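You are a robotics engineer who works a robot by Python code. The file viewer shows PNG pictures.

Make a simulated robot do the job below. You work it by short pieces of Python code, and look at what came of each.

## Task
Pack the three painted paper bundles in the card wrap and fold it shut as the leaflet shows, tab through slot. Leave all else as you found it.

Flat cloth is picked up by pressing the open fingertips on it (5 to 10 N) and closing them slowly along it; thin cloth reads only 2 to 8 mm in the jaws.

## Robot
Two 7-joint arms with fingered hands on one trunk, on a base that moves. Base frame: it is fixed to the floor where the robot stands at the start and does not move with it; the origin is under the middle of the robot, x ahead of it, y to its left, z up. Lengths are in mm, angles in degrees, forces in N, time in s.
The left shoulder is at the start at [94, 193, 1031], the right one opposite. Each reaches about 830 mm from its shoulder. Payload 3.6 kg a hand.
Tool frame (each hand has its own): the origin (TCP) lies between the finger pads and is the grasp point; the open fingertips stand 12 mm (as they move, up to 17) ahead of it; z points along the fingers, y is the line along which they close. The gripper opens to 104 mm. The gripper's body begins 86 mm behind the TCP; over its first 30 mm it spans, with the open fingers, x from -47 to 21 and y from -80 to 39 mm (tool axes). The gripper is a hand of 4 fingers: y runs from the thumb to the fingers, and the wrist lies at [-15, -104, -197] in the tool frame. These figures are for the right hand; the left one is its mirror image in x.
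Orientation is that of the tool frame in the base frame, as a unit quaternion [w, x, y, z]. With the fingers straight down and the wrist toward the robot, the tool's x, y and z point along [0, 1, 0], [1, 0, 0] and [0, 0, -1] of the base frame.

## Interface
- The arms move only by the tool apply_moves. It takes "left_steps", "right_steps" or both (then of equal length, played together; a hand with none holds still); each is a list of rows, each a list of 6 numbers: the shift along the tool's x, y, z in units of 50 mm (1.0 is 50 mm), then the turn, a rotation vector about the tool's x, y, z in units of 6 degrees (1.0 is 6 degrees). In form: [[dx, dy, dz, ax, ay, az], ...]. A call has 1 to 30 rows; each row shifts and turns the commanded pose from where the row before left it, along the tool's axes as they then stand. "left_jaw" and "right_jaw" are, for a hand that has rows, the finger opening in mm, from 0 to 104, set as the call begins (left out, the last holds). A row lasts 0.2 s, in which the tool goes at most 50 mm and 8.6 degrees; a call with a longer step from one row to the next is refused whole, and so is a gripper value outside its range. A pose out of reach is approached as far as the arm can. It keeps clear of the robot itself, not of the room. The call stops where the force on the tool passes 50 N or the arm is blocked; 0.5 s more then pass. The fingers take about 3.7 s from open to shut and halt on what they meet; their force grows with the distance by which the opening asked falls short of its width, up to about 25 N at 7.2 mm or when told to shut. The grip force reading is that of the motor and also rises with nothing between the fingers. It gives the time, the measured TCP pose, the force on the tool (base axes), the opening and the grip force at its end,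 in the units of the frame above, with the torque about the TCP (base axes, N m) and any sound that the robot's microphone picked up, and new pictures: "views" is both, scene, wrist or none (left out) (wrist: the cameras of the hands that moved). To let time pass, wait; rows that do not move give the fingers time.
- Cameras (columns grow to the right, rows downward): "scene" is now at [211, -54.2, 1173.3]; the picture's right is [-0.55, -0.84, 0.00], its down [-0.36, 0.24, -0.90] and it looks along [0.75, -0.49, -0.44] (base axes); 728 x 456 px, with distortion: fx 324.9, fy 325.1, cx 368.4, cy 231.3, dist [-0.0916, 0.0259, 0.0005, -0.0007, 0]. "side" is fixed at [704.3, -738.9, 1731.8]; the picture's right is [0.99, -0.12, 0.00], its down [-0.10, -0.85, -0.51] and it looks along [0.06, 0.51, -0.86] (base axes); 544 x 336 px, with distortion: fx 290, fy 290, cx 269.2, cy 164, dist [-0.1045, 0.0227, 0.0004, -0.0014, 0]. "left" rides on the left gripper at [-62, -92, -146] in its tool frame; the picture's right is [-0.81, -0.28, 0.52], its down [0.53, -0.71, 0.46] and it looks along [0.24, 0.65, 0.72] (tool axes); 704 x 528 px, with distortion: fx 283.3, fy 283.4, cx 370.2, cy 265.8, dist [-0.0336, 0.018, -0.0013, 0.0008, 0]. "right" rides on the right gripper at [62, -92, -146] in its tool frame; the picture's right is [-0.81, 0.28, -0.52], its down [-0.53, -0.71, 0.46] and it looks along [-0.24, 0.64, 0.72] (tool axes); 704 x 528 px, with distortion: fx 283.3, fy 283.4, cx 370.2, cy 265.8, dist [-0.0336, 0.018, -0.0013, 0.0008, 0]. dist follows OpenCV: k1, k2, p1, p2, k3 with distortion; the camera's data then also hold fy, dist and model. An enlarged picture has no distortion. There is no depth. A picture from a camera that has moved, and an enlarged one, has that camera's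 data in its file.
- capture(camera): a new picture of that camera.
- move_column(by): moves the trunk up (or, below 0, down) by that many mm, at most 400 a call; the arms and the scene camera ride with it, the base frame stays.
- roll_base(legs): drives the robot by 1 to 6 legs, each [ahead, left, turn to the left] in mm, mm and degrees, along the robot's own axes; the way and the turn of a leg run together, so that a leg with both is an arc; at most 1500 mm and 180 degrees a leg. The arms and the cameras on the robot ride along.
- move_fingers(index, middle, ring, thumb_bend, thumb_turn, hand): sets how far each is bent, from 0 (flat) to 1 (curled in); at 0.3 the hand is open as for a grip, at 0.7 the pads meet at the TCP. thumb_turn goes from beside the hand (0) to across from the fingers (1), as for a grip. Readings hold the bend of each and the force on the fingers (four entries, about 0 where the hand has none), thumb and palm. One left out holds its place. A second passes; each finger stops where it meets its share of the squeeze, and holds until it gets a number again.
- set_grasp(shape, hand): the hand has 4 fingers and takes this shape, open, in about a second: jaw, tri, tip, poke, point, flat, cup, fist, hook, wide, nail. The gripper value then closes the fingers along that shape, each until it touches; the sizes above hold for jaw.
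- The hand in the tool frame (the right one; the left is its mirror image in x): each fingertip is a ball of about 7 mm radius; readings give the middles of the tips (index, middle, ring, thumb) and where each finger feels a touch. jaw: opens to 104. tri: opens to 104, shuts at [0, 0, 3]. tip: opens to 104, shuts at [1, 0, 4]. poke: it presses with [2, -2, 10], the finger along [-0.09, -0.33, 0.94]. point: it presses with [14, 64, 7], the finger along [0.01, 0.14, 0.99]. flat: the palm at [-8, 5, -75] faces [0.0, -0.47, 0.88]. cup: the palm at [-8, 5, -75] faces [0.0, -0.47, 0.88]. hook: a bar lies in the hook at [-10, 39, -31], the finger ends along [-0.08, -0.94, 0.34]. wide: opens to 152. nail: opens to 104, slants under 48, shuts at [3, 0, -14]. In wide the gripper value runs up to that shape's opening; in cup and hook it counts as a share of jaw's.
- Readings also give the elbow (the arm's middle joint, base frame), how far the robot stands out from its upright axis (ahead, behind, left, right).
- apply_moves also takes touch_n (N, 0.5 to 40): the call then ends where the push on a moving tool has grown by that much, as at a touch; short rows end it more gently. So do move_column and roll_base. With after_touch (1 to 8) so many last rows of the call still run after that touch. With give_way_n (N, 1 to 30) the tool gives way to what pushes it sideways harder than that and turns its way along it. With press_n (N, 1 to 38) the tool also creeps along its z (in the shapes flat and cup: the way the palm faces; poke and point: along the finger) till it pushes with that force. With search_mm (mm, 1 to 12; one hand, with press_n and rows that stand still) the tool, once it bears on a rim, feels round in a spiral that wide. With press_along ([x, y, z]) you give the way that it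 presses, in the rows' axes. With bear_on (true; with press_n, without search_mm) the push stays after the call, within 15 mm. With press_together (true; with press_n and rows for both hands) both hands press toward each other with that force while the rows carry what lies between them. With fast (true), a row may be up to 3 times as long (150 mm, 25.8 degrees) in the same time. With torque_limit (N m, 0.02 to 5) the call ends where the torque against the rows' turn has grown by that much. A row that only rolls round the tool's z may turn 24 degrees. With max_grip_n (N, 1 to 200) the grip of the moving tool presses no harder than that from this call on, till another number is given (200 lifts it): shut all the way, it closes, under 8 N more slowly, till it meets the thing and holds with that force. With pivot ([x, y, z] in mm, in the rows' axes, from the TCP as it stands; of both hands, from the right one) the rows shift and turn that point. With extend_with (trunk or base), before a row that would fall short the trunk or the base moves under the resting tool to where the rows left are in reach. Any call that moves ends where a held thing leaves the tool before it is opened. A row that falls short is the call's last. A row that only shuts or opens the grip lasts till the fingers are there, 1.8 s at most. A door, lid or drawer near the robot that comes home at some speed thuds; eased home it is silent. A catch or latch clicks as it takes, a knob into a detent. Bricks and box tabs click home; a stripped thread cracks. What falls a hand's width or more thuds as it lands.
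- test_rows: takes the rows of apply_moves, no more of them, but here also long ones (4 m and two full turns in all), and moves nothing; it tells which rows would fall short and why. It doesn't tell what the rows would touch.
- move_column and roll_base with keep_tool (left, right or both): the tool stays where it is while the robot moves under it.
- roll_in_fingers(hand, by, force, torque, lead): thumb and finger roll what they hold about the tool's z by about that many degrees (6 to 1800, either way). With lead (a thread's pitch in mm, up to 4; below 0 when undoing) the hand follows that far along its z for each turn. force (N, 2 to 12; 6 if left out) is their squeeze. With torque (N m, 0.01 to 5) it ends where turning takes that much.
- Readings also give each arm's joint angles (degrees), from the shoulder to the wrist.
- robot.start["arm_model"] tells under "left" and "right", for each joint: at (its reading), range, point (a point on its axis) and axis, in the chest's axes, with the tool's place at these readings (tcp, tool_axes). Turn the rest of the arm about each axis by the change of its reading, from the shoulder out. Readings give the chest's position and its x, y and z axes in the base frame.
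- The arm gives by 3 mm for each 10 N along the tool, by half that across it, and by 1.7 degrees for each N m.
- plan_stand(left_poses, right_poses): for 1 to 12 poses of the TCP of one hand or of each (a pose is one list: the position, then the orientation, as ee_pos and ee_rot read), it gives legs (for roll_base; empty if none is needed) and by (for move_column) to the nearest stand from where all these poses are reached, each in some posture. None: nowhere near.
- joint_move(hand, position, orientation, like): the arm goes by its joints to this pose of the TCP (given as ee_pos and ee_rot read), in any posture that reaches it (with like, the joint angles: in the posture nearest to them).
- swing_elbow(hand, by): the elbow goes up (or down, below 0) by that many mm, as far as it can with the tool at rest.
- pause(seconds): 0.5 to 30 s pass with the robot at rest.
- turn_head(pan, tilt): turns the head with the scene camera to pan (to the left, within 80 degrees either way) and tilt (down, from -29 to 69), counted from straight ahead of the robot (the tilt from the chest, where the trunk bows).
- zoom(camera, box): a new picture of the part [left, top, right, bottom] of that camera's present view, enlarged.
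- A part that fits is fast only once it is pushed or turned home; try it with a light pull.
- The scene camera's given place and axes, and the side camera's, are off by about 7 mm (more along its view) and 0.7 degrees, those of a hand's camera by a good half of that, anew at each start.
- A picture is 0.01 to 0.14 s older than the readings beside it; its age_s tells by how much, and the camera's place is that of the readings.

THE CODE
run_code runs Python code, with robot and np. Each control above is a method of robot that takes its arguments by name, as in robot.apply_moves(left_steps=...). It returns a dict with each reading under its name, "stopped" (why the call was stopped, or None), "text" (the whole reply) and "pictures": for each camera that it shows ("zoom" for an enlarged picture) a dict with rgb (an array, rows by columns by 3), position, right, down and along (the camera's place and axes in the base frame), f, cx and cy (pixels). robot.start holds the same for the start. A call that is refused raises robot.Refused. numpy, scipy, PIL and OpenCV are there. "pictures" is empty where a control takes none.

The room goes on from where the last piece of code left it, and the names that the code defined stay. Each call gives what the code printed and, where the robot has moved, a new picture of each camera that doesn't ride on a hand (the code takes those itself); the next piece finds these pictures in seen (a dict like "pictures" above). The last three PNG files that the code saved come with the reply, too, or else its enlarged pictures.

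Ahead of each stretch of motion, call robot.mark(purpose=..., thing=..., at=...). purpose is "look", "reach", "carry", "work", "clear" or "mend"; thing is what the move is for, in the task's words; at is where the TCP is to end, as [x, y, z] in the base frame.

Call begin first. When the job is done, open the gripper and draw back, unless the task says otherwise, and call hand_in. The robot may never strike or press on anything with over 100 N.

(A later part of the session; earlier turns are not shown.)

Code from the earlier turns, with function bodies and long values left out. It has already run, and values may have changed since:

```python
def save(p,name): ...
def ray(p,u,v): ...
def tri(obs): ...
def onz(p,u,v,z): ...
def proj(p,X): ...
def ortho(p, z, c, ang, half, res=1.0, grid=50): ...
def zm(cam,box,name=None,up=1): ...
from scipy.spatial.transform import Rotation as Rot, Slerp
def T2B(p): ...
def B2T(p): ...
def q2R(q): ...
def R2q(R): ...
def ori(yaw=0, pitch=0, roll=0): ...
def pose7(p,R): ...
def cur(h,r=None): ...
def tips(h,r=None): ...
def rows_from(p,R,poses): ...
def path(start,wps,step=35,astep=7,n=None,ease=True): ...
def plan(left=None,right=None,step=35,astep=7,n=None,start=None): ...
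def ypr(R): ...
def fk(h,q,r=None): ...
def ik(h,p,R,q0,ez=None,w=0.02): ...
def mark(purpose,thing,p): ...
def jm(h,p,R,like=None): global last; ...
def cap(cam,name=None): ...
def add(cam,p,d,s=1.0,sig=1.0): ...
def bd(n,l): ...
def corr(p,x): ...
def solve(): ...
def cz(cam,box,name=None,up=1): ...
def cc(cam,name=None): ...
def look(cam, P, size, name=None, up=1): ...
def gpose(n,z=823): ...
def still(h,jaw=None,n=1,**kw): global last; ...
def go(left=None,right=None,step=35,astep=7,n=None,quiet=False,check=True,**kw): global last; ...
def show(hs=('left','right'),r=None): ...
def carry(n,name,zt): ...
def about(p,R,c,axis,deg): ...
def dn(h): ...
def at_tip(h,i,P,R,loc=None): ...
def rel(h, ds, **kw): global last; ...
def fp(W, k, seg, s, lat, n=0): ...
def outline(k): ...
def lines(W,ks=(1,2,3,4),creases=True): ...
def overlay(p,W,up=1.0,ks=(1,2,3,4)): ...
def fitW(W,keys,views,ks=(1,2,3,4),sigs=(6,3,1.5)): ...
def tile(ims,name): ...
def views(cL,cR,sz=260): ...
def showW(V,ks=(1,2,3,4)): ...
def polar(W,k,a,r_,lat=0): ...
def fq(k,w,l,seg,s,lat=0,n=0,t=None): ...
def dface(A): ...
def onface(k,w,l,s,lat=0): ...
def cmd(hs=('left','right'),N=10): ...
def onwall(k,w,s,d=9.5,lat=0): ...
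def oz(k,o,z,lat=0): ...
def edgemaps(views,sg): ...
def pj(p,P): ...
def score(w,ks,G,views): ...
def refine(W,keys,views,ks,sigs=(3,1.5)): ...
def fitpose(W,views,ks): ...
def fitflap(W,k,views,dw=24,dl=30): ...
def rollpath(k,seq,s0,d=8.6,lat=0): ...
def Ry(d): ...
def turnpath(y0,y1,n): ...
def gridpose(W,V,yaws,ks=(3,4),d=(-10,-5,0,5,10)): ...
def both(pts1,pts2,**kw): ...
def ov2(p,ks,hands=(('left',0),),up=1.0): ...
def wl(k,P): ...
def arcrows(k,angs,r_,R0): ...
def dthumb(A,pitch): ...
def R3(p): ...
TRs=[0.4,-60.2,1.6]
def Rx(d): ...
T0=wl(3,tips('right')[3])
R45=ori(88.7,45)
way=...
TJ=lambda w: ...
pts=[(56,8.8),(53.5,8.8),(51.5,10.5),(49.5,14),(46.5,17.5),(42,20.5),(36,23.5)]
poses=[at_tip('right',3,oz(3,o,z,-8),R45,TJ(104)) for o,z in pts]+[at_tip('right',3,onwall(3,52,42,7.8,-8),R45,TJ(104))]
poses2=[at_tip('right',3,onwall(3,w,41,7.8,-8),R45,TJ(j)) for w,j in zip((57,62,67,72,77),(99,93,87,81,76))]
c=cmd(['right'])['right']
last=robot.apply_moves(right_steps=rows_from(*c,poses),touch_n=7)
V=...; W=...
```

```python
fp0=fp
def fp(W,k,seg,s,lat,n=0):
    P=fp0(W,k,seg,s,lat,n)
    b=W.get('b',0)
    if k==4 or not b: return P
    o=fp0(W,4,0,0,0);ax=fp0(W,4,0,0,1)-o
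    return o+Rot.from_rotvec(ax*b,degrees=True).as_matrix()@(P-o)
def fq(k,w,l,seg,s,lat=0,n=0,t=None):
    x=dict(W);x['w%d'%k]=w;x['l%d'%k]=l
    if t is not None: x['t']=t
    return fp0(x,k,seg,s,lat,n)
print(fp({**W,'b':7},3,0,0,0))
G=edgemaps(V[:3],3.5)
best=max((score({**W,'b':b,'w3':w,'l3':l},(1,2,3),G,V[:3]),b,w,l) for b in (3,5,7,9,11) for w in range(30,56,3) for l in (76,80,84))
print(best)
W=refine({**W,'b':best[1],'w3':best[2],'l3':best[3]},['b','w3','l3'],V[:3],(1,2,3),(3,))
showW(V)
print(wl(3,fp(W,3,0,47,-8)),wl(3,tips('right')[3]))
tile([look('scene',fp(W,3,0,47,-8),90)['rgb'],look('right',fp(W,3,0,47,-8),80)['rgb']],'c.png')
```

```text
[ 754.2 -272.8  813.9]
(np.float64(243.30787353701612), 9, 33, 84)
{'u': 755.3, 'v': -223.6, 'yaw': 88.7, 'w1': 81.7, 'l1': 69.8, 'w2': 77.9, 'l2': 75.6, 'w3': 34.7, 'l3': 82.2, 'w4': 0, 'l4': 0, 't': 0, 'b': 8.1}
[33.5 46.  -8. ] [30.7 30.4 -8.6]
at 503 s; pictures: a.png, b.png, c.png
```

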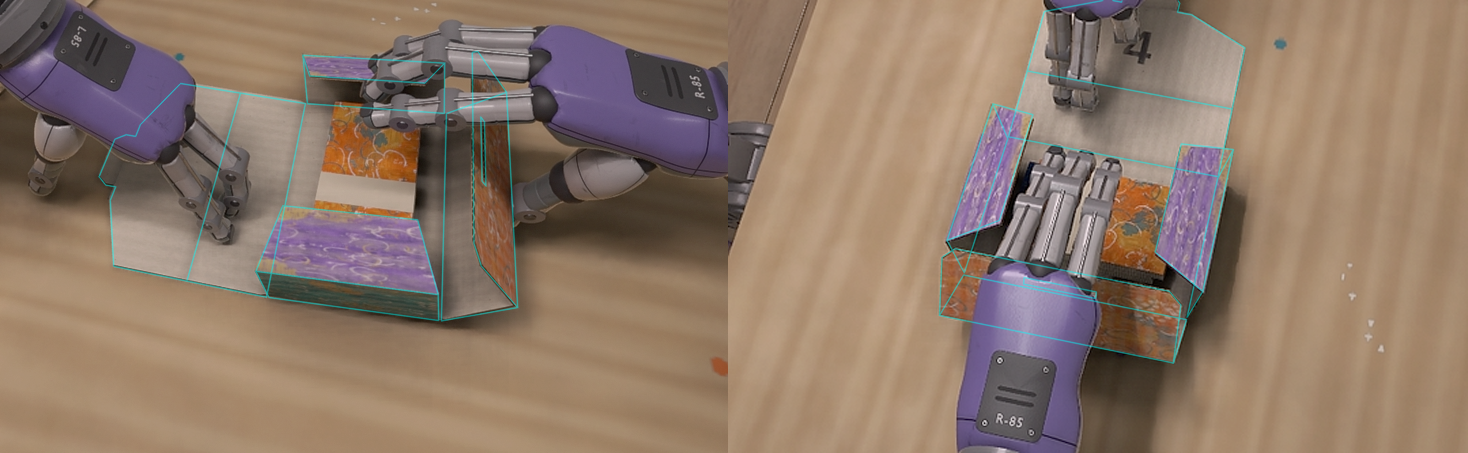

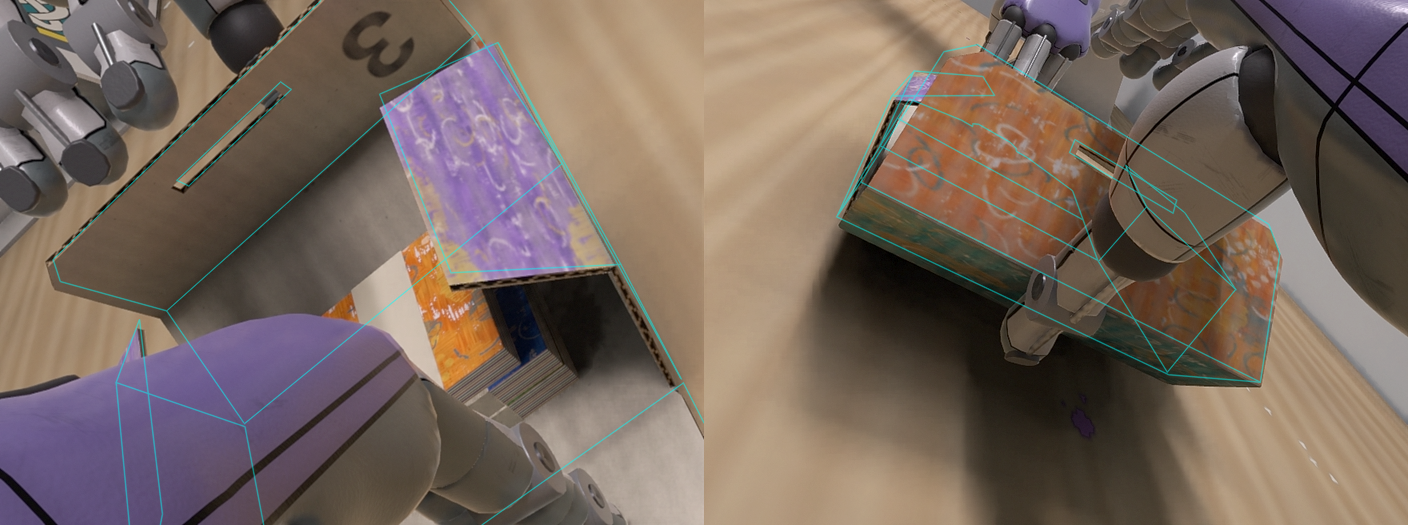

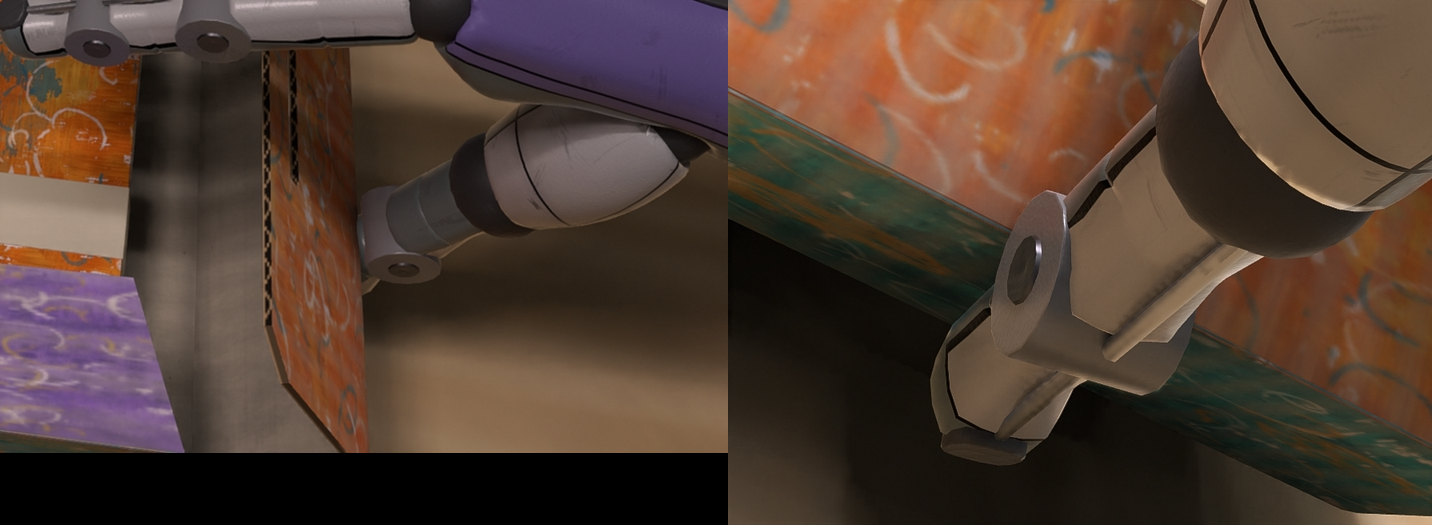

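```python
c=cmd(['right'])['right']
CL=c[1].T@(fp(W,3,0,47,-8)-c[0]);print(CL)
pts=[(32.5,44,39),(31,41.5,33),(28.5,39.5,27),(25.5,39.5,22),(22,41.2,20),(18,43.1,20),(14.5,44.4,22)]
poses=[at_tip('right',3,oz(3,o,z,-8),ori(88.7,p),CL) for o,z,p in pts]
mark('work','flap 3 of the card wrap',poses[-1][0])
last=robot.apply_moves(right_steps=rows_from(*c,poses),touch_n=6);show(['right'])
V=views(oz(3,0,35),oz(3,10,35),220)
W['b']=0;W['w3']=71;W['l3']=78
W=fitflap(W,3,V[:3],9,15)
W=refine(W,['b','w3','l3'],V[:3],(1,2,3),(3,))
showW(V);print(wl(3,tips('right')[3]))
```

```text
[  0.  -48.1 -11.4]
t 505.4 []
  right p [ 747.  -238.7  852.9] ypr [88.6 21.7  0.2] F [-0.9 -2.   0.3] w 92.2 g 0.0 ff [0.0, 0.1, 0.0, 0.1, 2.2, 0.0] elbow [ 563. -626.  991.]
    tips [[742.2, -182.8, 871.4], [759.6, -183.0, 870.7], [775.2, -184.0, 874.1], [745.6, -291.2, 831.3]] q [ 84.  46. -65. 105. 107. -49. -51.]
    touch [None, None, None, [745.1, -288.1, 841.9]]
{'u': 755.3, 'v': -223.6, 'yaw': 88.7, 'w1': 81.7, 'l1': 69.8, 'w2': 77.9, 'l2': 75.6, 'w3': 68.5, 'l3': 80.7, 'w4': 0, 'l4': 0, 't': 0, 'b': 0.8}
[17.8 29.6 -8.2]
at 510 s; pictures: scene, side, a.png, b.png
```

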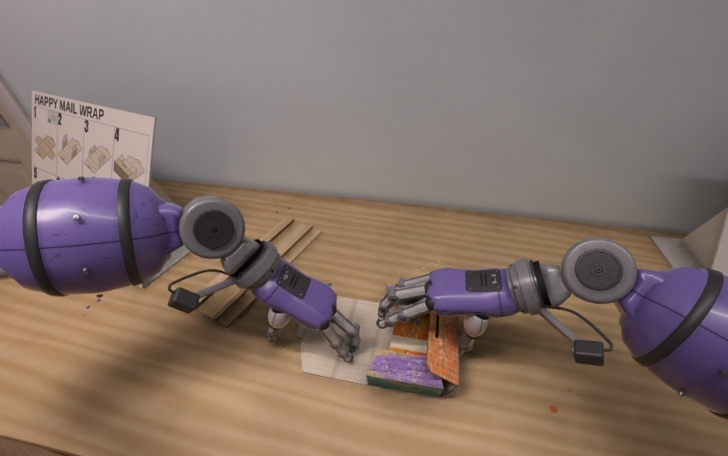

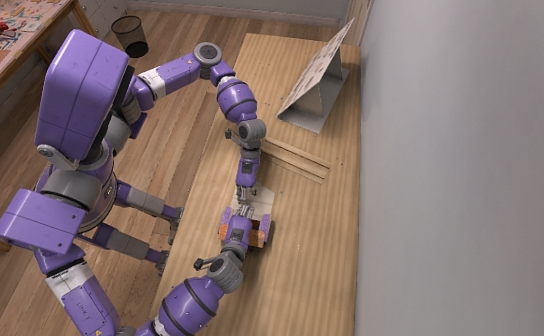

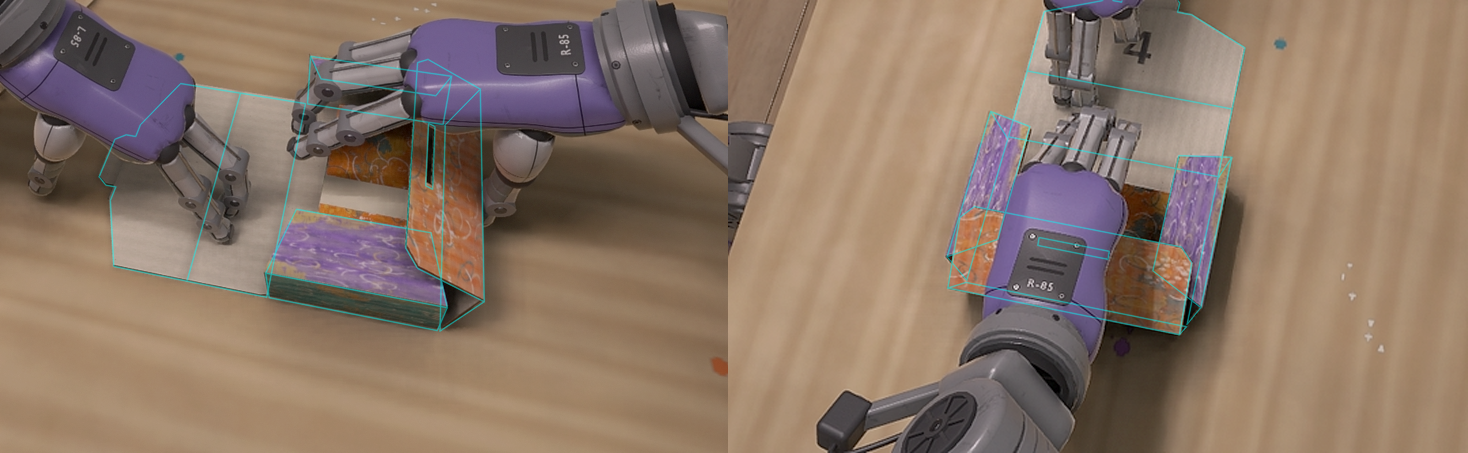

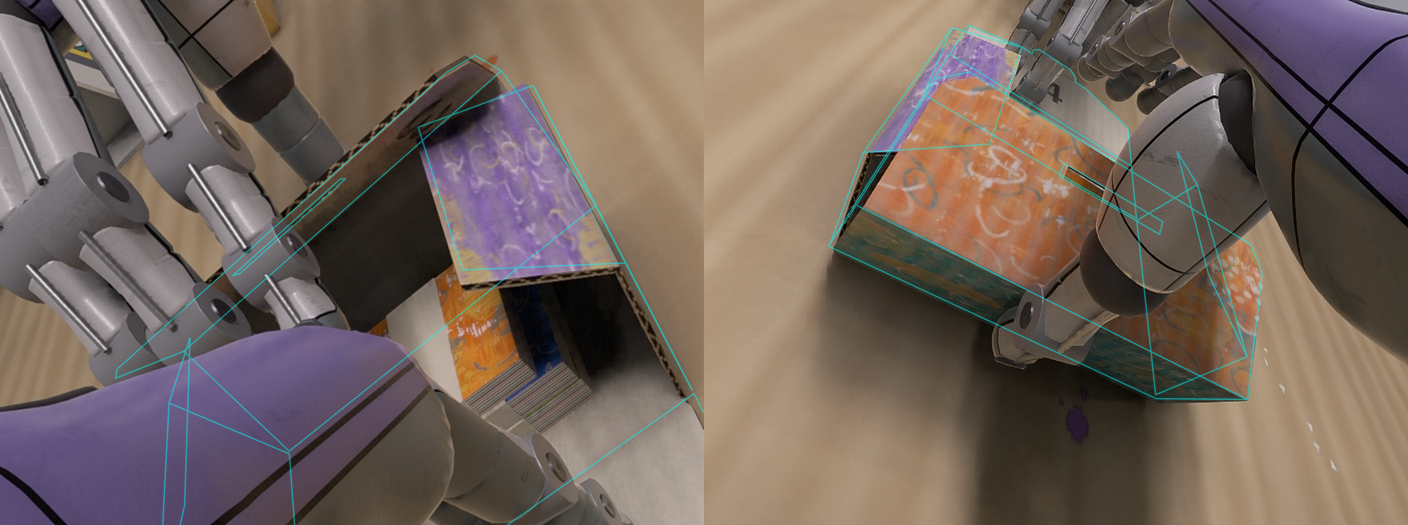

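```python
c=cmd(['right'])['right']
T0=wl(3,c[0]+c[1]@np.array(last['right_fingertips'][3]));print(T0,last['right_fingertips'])
N=8
poses=[]
for i in range(1,N+1):
    f=i/N;j=max(62,104-5.6*i)
    poses.append(at_tip('right',3,oz(3,T0[0]+(11.8-T0[0])*f,T0[1]+(26.5-T0[1])*f,-8),ori(88.7,22+33*f),TJ(j)))
rows=rows_from(*c,poses)
t=robot.test_rows(right_steps=rows)['text'];print(t[:200])
assert 'every row is in reach' in t
mark('work','flap 3 of the card wrap',poses[-1][0])
last=robot.apply_moves(right_steps=rows,right_jaw=62);show(['right'])
V=views(oz(3,-10,40),oz(3,0,35),200)
W['b']=0;W['w3']=81;W['l3']=76
W=fitflap(W,3,V[:3],9,15)
W=refine(W,['b','w3','l3'],V[:3],(3,),(3,))
showW(V,(3,4));print([wl(3,t) for t in tips('right')],last['right_fingertips'])
```

```text
[17.5 29.9 -8.2] [[6.2, 58.7, 3.5], [-11.3, 58.6, 4.1], [-26.9, 59.3, 0.7], [0.2, -56.8, 0.7]]
every row is in reach
right fingertips at the last pose, as now bent (base frame): [[644.0, -433.0, 909.0], [661.0, -437.0, 909.0], [675.0, -445.0, 911.0], [629.0, -499.0, 815.0]]
t 518.2 ['stopped in row 8 (right hand): the held thing left the tool; the commanded pose is now the measured one']
  right p [ 747.  -267.7  861.9] ypr [88.8 54.9 -0.5] F [-0.5 -0.3 -1.2] w 66.9 g 0.0 ff [0.0, 0.0, 0.0, 0.0, 0.5, 0.0] elbow [ 497. -618.  921.]
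    tips [[741.1, -242.4, 891.3], [758.9, -243.1, 890.9], [774.2, -246.2, 892.7], [746.5, -294.0, 822.6]] q [ 58.  43. -41.  92. 143. -58. -94.]
    touch [None, None, None, [747.6, -286.4, 826.0]]
{'u': 755.3, 'v': -223.6, 'yaw': 88.7, 'w1': 81.7, 'l1': 69.8, 'w2': 77.9, 'l2': 75.6, 'w3': 77.5, 'l3': 56.0, 'w4': 0, 'l4': 0, 't': 0, 'b': -3.8}
[array([-30.9,  89.6, -13.8]), array([-30.6,  89.2,   4. ]), array([-27.8,  91. ,  19.4]), array([20.6, 20.9, -7.2])] [[6.5, 38.5, 3.7], [-11.3, 38.0, 3.8], [-26.7, 37.9, 0.6], [0.0, -47.3, 1.1]]
at 519 s; pictures: scene, side, a.png, b.png
```

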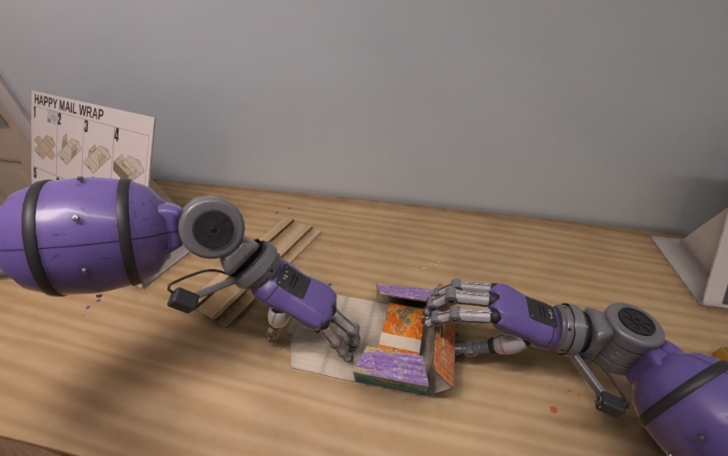

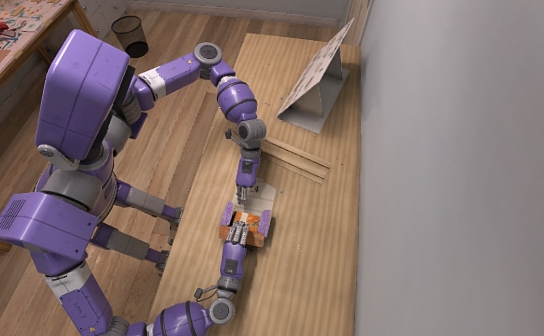

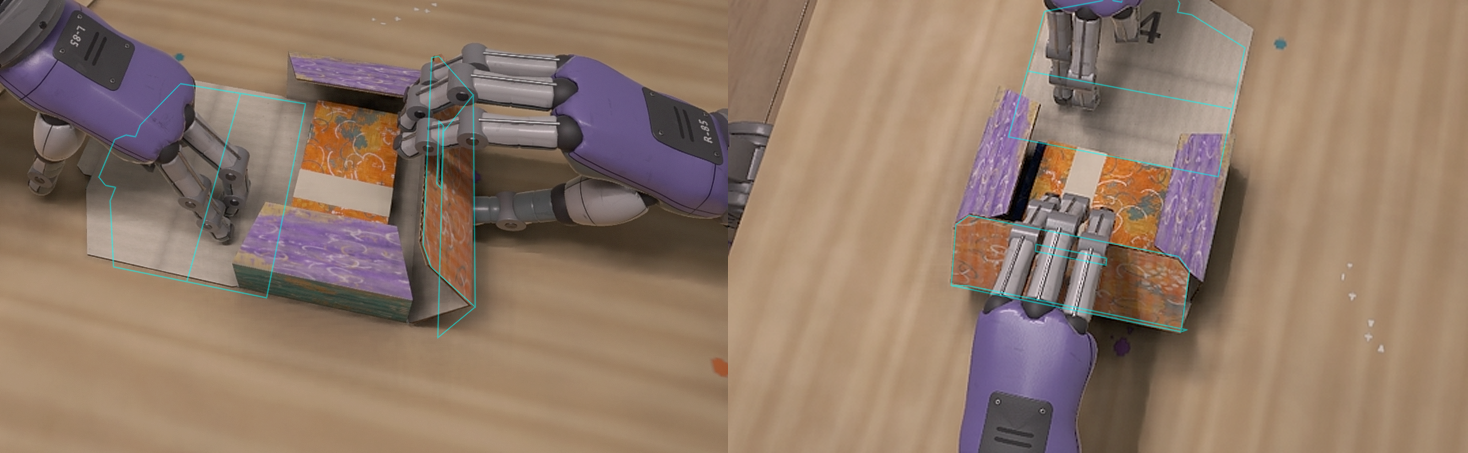

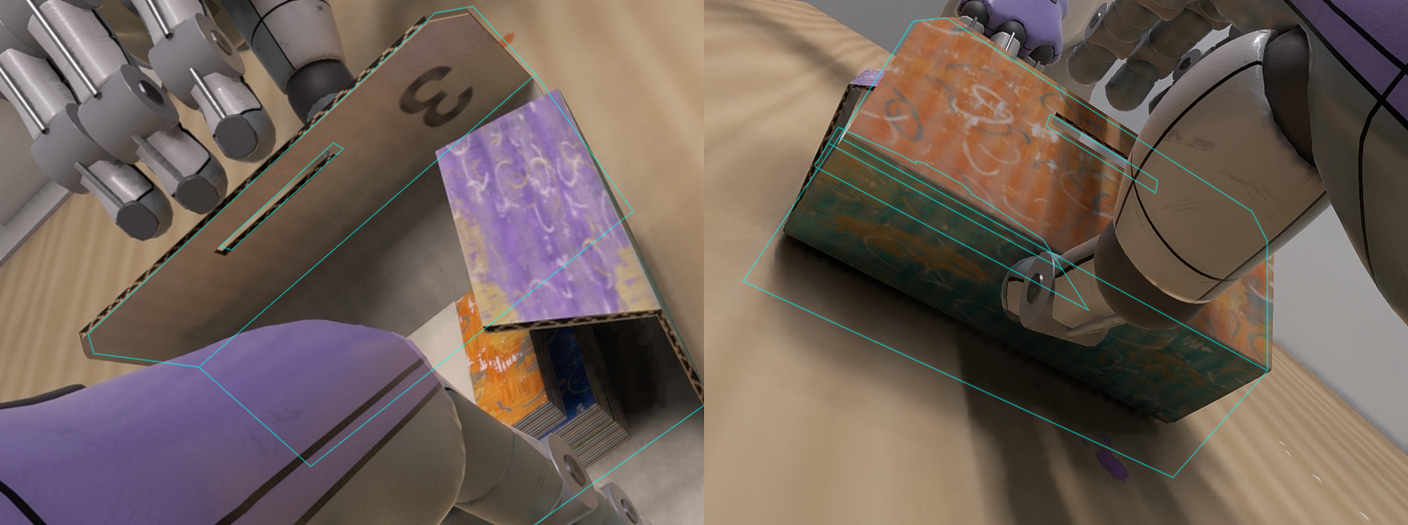

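```python
show();print([l for l in last['text'].split('\n') if l.startswith(('trunk','chest','right_bend','left_bend'))])
W.update(b=0,v=-203,w3=50,l3=80)
W=gridpose(W,V[:2],np.arange(84,94,2.),ks=(1,2,4),d=(-4,0,4))
W=fitflap(W,3,V[:3],15,9)
W=refine(W,['u','v','yaw','w3','l3'],V[:3],(1,2,3,4),(3,))
showW(V);print([wl(3,t) for t in tips('right')],[wl(4,t) for t in tips('left')])
```

```text
t 518.2 ['stopped in row 8 (right hand): the held thing left the tool; the commanded pose is now the measured one']
  left p [727.7 -79.8 815.1] ypr [-90.   -1.4   0.7] F [-0.8 -1.  -0.1] w 103.7 g 0.0 ff [0.0, 0.1, 0.0, 0.0, 0.1, 0.0] elbow [ 545.  222. 1090.]
    tips [[718.2, -139.4, 809.9], [736.7, -138.9, 810.1], [751.8, -73.8, 869.9], [727.2, -20.4, 814.5]] q [112.  60. -99. 110. 106. -49. -51.]
  right p [ 747.  -267.7  861.9] ypr [88.8 54.9 -0.5] F [-0.5 -0.3 -1.2] w 66.9 g 0.0 ff [0.0, 0.0, 0.0, 0.0, 0.5, 0.0] elbow [ 497. -618.  921.]
    tips [[741.1, -242.4, 891.3], [758.9, -243.1, 890.9], [774.2, -246.2, 892.7], [746.5, -294.0, 822.6]] q [ 58.  43. -41.  92. 143. -58. -94.]
    touch [None, None, None, [747.6, -286.4, 826.0]]
['left_bend: [0.3, 0.3, 0.95, 0.3, 0.97]', 'right_bend: [0.46, 0.46, 0.46, 0.42, 0.99]', 'trunk travel left (down, up): [-359.0, 177.0]', 'chest position: [272.5, -318.0, 1135.3]', 'chest axes: [[0.8206, -0.244, -0.5168], [0.285, 0.9585, 0.0], [0.4953, -0.1473, 0.8561]]']
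{'u': 757.7, 'v': -205.9, 'yaw': 88.0, 'w1': 81.7, 'l1': 69.8, 'w2': 77.9, 'l2': 75.6, 'w3': 52.3, 'l3': 74.6, 'w4': 0, 'l4': 0, 't': 0, 'b': 0}
[array([-12.9,  89.6, -15.3]), array([-12.8,  89.2,   2.5]), array([-10.3,  91. ,  17.9]), array([38.4, 20.9, -8.1])] [array([15.1,  8.2, 41.8]), array([16.2,  8.4, 23.3]), array([81.8, 68.2, 10.5]), array([134.3,  12.8,  36.9])]
at 519 s; pictures: a.png, b.png
```

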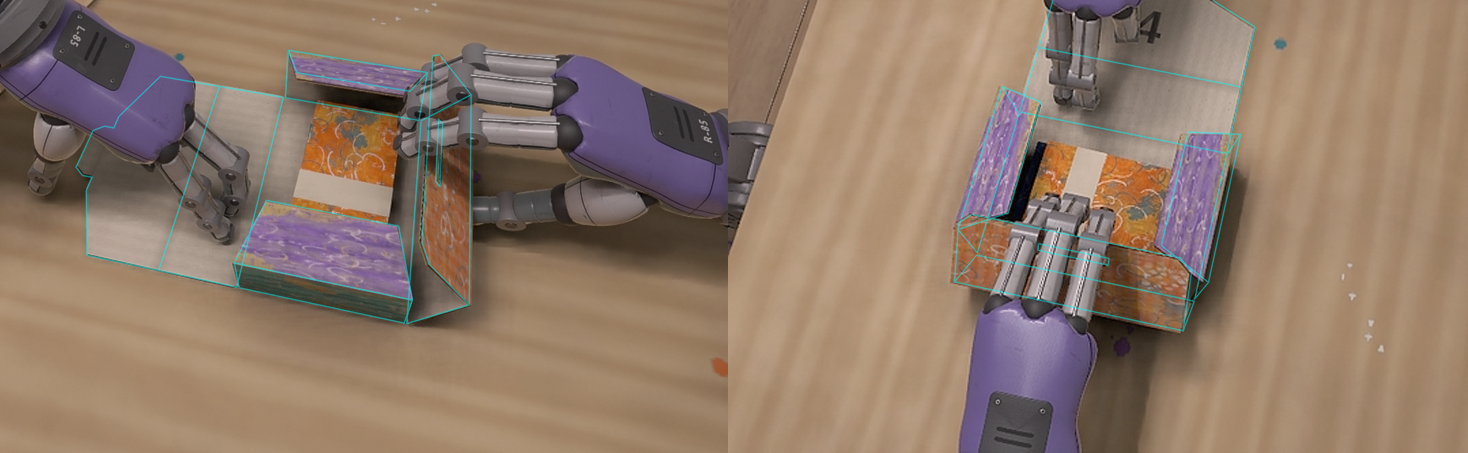

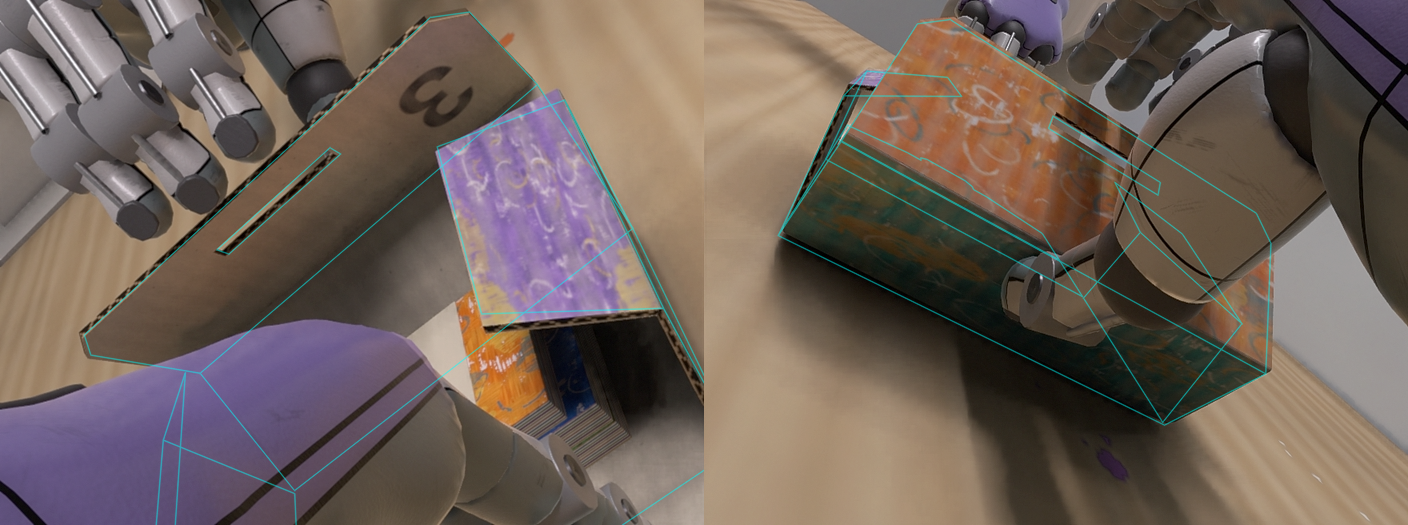

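```python
mark('mend','card wrap',cur('left')[0])
still('left',n=6,press_n=12,press_along=dn('left'),bear_on=True)
R55=ori(88,55)
c=cmd(['right'])['right'];print(wl(3,c[0]))
pts=[(19,61),(30,62),(40,61),(47,58),(50,55),(51,52),(52,49),(52,47),(52,45),(51,44),(50,43)]
poses=[(oz(3,o,z,-9),R55) for o,z in pts]
mark('mend','flap 3 of the card wrap',poses[-1][0])
last=robot.apply_moves(right_steps=rows_from(*c,poses),right_jaw=15);show()
V=views(oz(3,0,40),oz(3,10,35),200)
W['w3']=42;W['l3']=76
W=fitflap(W,3,V[:3],9,6)
W=refine(W,['u','v','yaw','w3','l3'],V[:3],(1,3,4),(3,))
showW(V);print([wl(3,t) for t in tips('right')],last['right_fingertips'])
```

```text
t 520.3 []
  left p [726.9 -80.6 812.4] ypr [-89.9  -0.3   1.1] F [-0.6  2.4 10.3] w 103.4 g 0.0 ff [0.1, 13.0, 0.0, 0.0, 0.0, 0.0] elbow [ 543.  225. 1087.]
    tips [[717.4, -140.3, 808.3], [734.7, -137.6, 808.3], [750.6, -73.5, 867.2], [726.4, -21.2, 810.7]] q [111.  60. -98. 110. 107. -48. -53.]
    touch [None, [733.9, -142.3, 800.9], None, None]
[11.6 61.6 -9. ]
t 523.7 []
  left p [726.9 -80.3 812.4] ypr [-89.8  -0.4   1.1] F [-0.9  4.4 12.4] w 103.5 g 0.1 ff [0.0, 11.8, 0.0, 0.0, 0.0, 0.0] elbow [ 543.  225. 1087.]
    tips [[717.6, -140.0, 808.2], [735.4, -139.1, 807.8], [750.7, -73.3, 867.2], [726.3, -20.9, 810.8]] q [110.  60. -98. 110. 107. -48. -52.]
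    touch [None, [734.0, -142.9, 801.1], None, None]
  right p [ 743.9 -306.1  843.7] ypr [87.9 54.6  0.3] F [-0.6 -0.7  1.2] w 7.3 g 0.5 ff [0.3, 0.0, 0.5, 0.0, 1.4, 0.0] elbow [ 481. -622.  914.]
    tips [[738.2, -299.5, 845.7], [755.1, -300.8, 844.9], [770.9, -304.6, 845.2], [743.3, -315.9, 825.8]] q [ 54.  44. -35.  88. 142. -65. -96.]
    touch [None, None, [770.8, -311.6, 846.6], [744.7, -308.8, 826.0]]
{'u': 756.9, 'v': -207.1, 'yaw': 87.6, 'w1': 81.7, 'l1': 69.8, 'w2': 77.9, 'l2': 75.6, 'w3': 46.8, 'l3': 84.9, 'w4': 0, 'l4': 0, 't': 0, 'b': 0}
[array([ 43.2,  44. , -14.8]), array([43.6, 43.2,  2.2]), array([46.9, 43.5, 18.1]), array([59.3, 24.1, -9. ])] [[5.9, 5.3, 4.1], [-11.1, 4.3, 4.0], [-27.0, 2.7, 1.0], [0.2, -20.3, 2.4]]
at 524 s; pictures: scene, side, a.png, b.png
```

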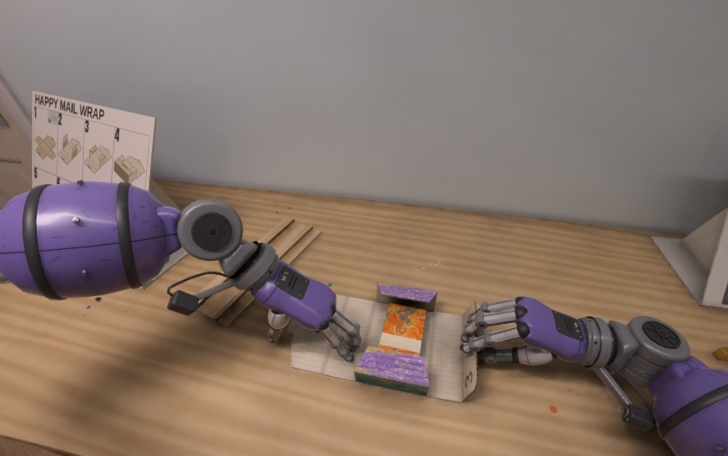

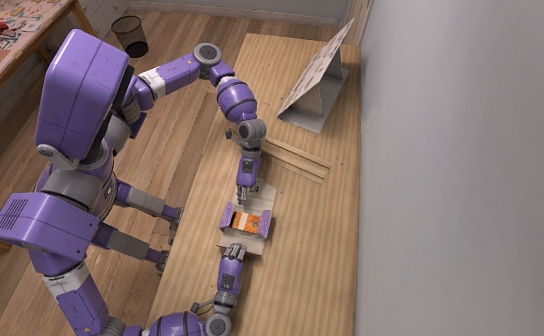

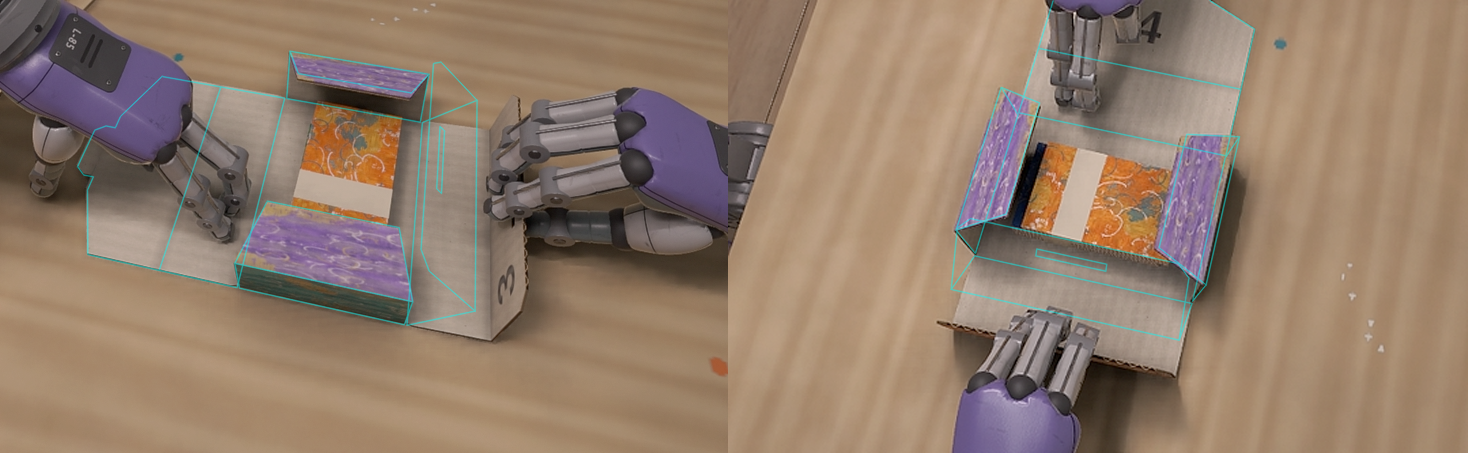

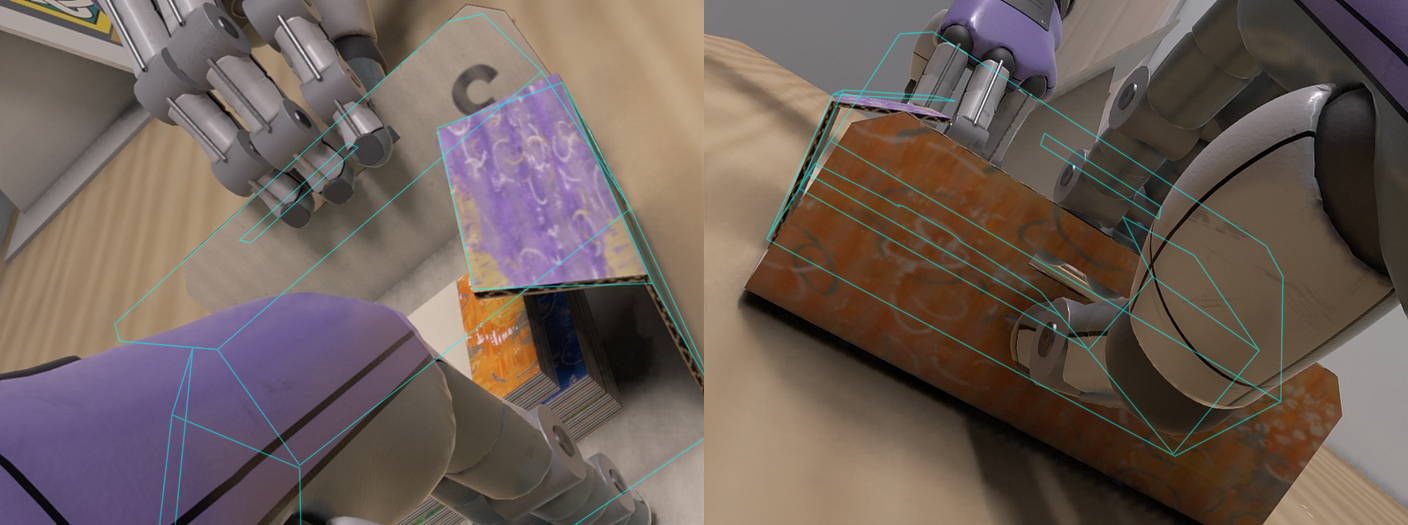

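```python
print(last['right_bend'])
mark('mend','flap 3 of the card wrap',cur('right')[0])
last=robot.move_fingers(index=0.3,middle=0.3,ring=0.3,thumb_bend=0.62,hand='right');show()
V=views(oz(3,20,30),oz(3,35,25),200)
W['w3']=24;W['l3']=76
W=fitflap(W,3,V[:3],18,9)
W=refine(W,['u','v','yaw','w3','l3'],V[:3],(1,3,4),(3,))
showW(V);print([wl(3,t) for t in tips('right')],last['right_fingertips'],last['right_bend'])
```

```text
[0.7, 0.71, 0.71, 0.62, 1.0]
t 524.9 []
  left p [726.9 -80.6 812.8] ypr [-89.8  -0.3   1.1] F [-0.8  4.8 12.6] w 103.6 g 0.0 ff [0.0, 12.8, 0.0, 0.1, 0.0, 0.0] elbow [ 543.  225. 1087.]
    tips [[717.6, -140.3, 808.7], [735.4, -139.4, 808.3], [750.6, -73.5, 867.6], [726.3, -21.2, 811.1]] q [110.  60. -98. 110. 107. -48. -52.]
    touch [None, [734.5, -143.1, 800.1], None, None]
  right p [ 744.  -305.8  843.6] ypr [87.8 54.8  0.3] F [ 0.1 -0.2  0.3] w 52.4 g 0.0 ff [0.0, 0.0, 0.0, 0.0, 0.0, 0.1] elbow [ 481. -623.  913.]
    tips [[739.4, -272.5, 880.2], [755.8, -275.9, 872.5], [771.6, -276.1, 878.1], [742.1, -314.1, 826.9]] q [ 54.  44. -35.  88. 142. -65. -96.]
{'u': 757.0, 'v': -207.0, 'yaw': 87.7, 'w1': 81.7, 'l1': 69.8, 'w2': 77.9, 'l2': 75.6, 'w3': 19.9, 'l3': 74.2, 'w4': 0, 'l4': 0, 't': 0, 'b': 0}
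[array([ 16.1,  78.5, -14.9]), array([18.9, 70.8,  1.6]), array([18.5, 76.4, 17.4]), array([ 57.6,  25.2, -10.6])] [[5.8, 49.0, 6.0], [-10.7, 41.1, 8.1], [-26.5, 45.9, 5.1], [1.5, -18.5, 2.8]] [0.36, 0.42, 0.39, 0.6, 1.0]
at 525 s; pictures: scene, side, a.png, b.png
```

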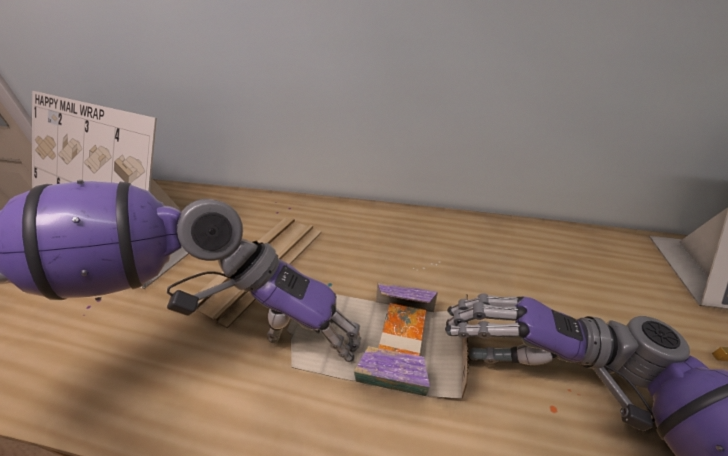

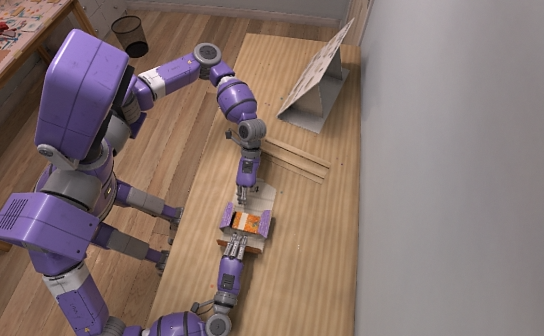

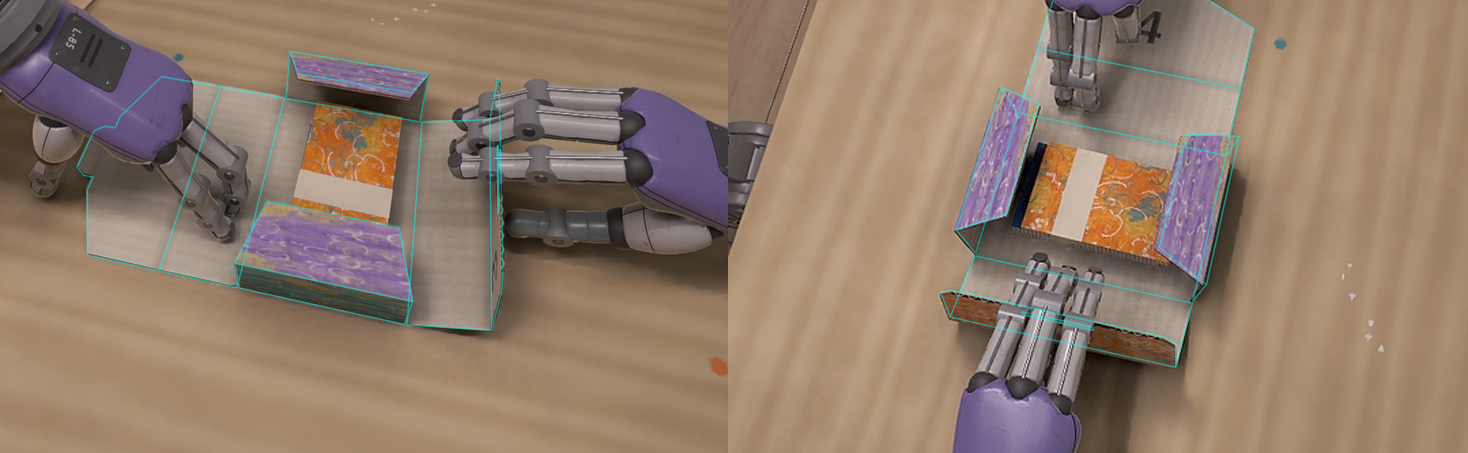

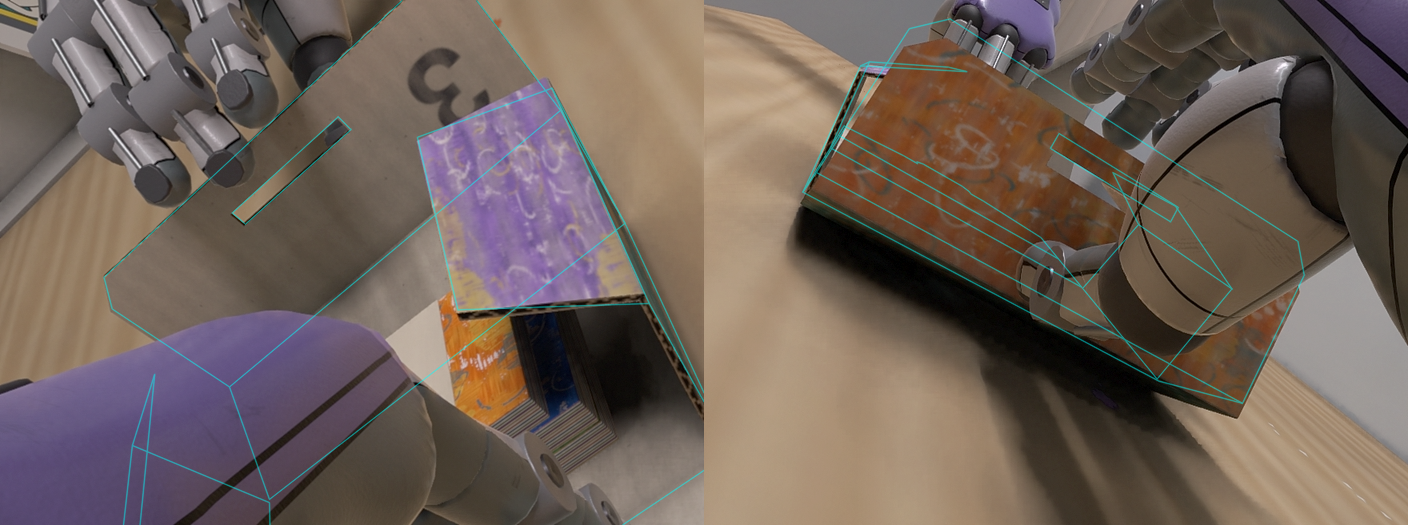

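```python
last=robot.pause(seconds=0.5);show(['right']);print([wl(3,t) for t in tips('right')],last['right_fingertips'],last['right_bend'])
A=look('scene',oz(3,35,20,-71),110);B=look('right',oz(3,35,20,-60),130);C=look('right',oz(3,44,20,60),130);D=look('left',oz(3,44,30,-50),140)
tile([overlay(A,W,1,(1,3)),overlay(D,W,1,(3,))],'a.png');tile([overlay(B,W,1,(1,3)),overlay(C,W,1,(3,))],'b.png')
g=lambda im:(255*(im/255.)**0.55).astype(np.uint8)
tile([A['rgb'],g(B['rgb'])],'c.png')
```

```text
t 525.4 []
  right p [ 744.  -305.8  843.6] ypr [87.8 54.8  0.3] F [0.  0.1 0.1] w 57.6 g 0.2 ff [0.0, 0.0, 0.1, 0.0, 0.1, 0.1] elbow [ 481. -623.  913.]
    tips [[740.1, -270.2, 885.6], [755.9, -268.2, 888.6], [772.4, -272.7, 890.9], [742.1, -314.1, 826.9]] q [ 54.  44. -35.  88. 142. -65. -96.]
[array([ 13.9,  83.9, -14.3]), array([11.2, 86.9,  1.4]), array([15. , 89.2, 18. ]), array([ 57.6,  25.2, -10.6])] [[5.2, 54.7, 4.7], [-10.5, 58.7, 5.1], [-27.1, 58.4, 0.5], [1.5, -18.5, 2.8]] [0.33, 0.31, 0.3, 0.62, 1.0]
at 525 s; pictures: scene, side, a.png, b.png, c.png
```

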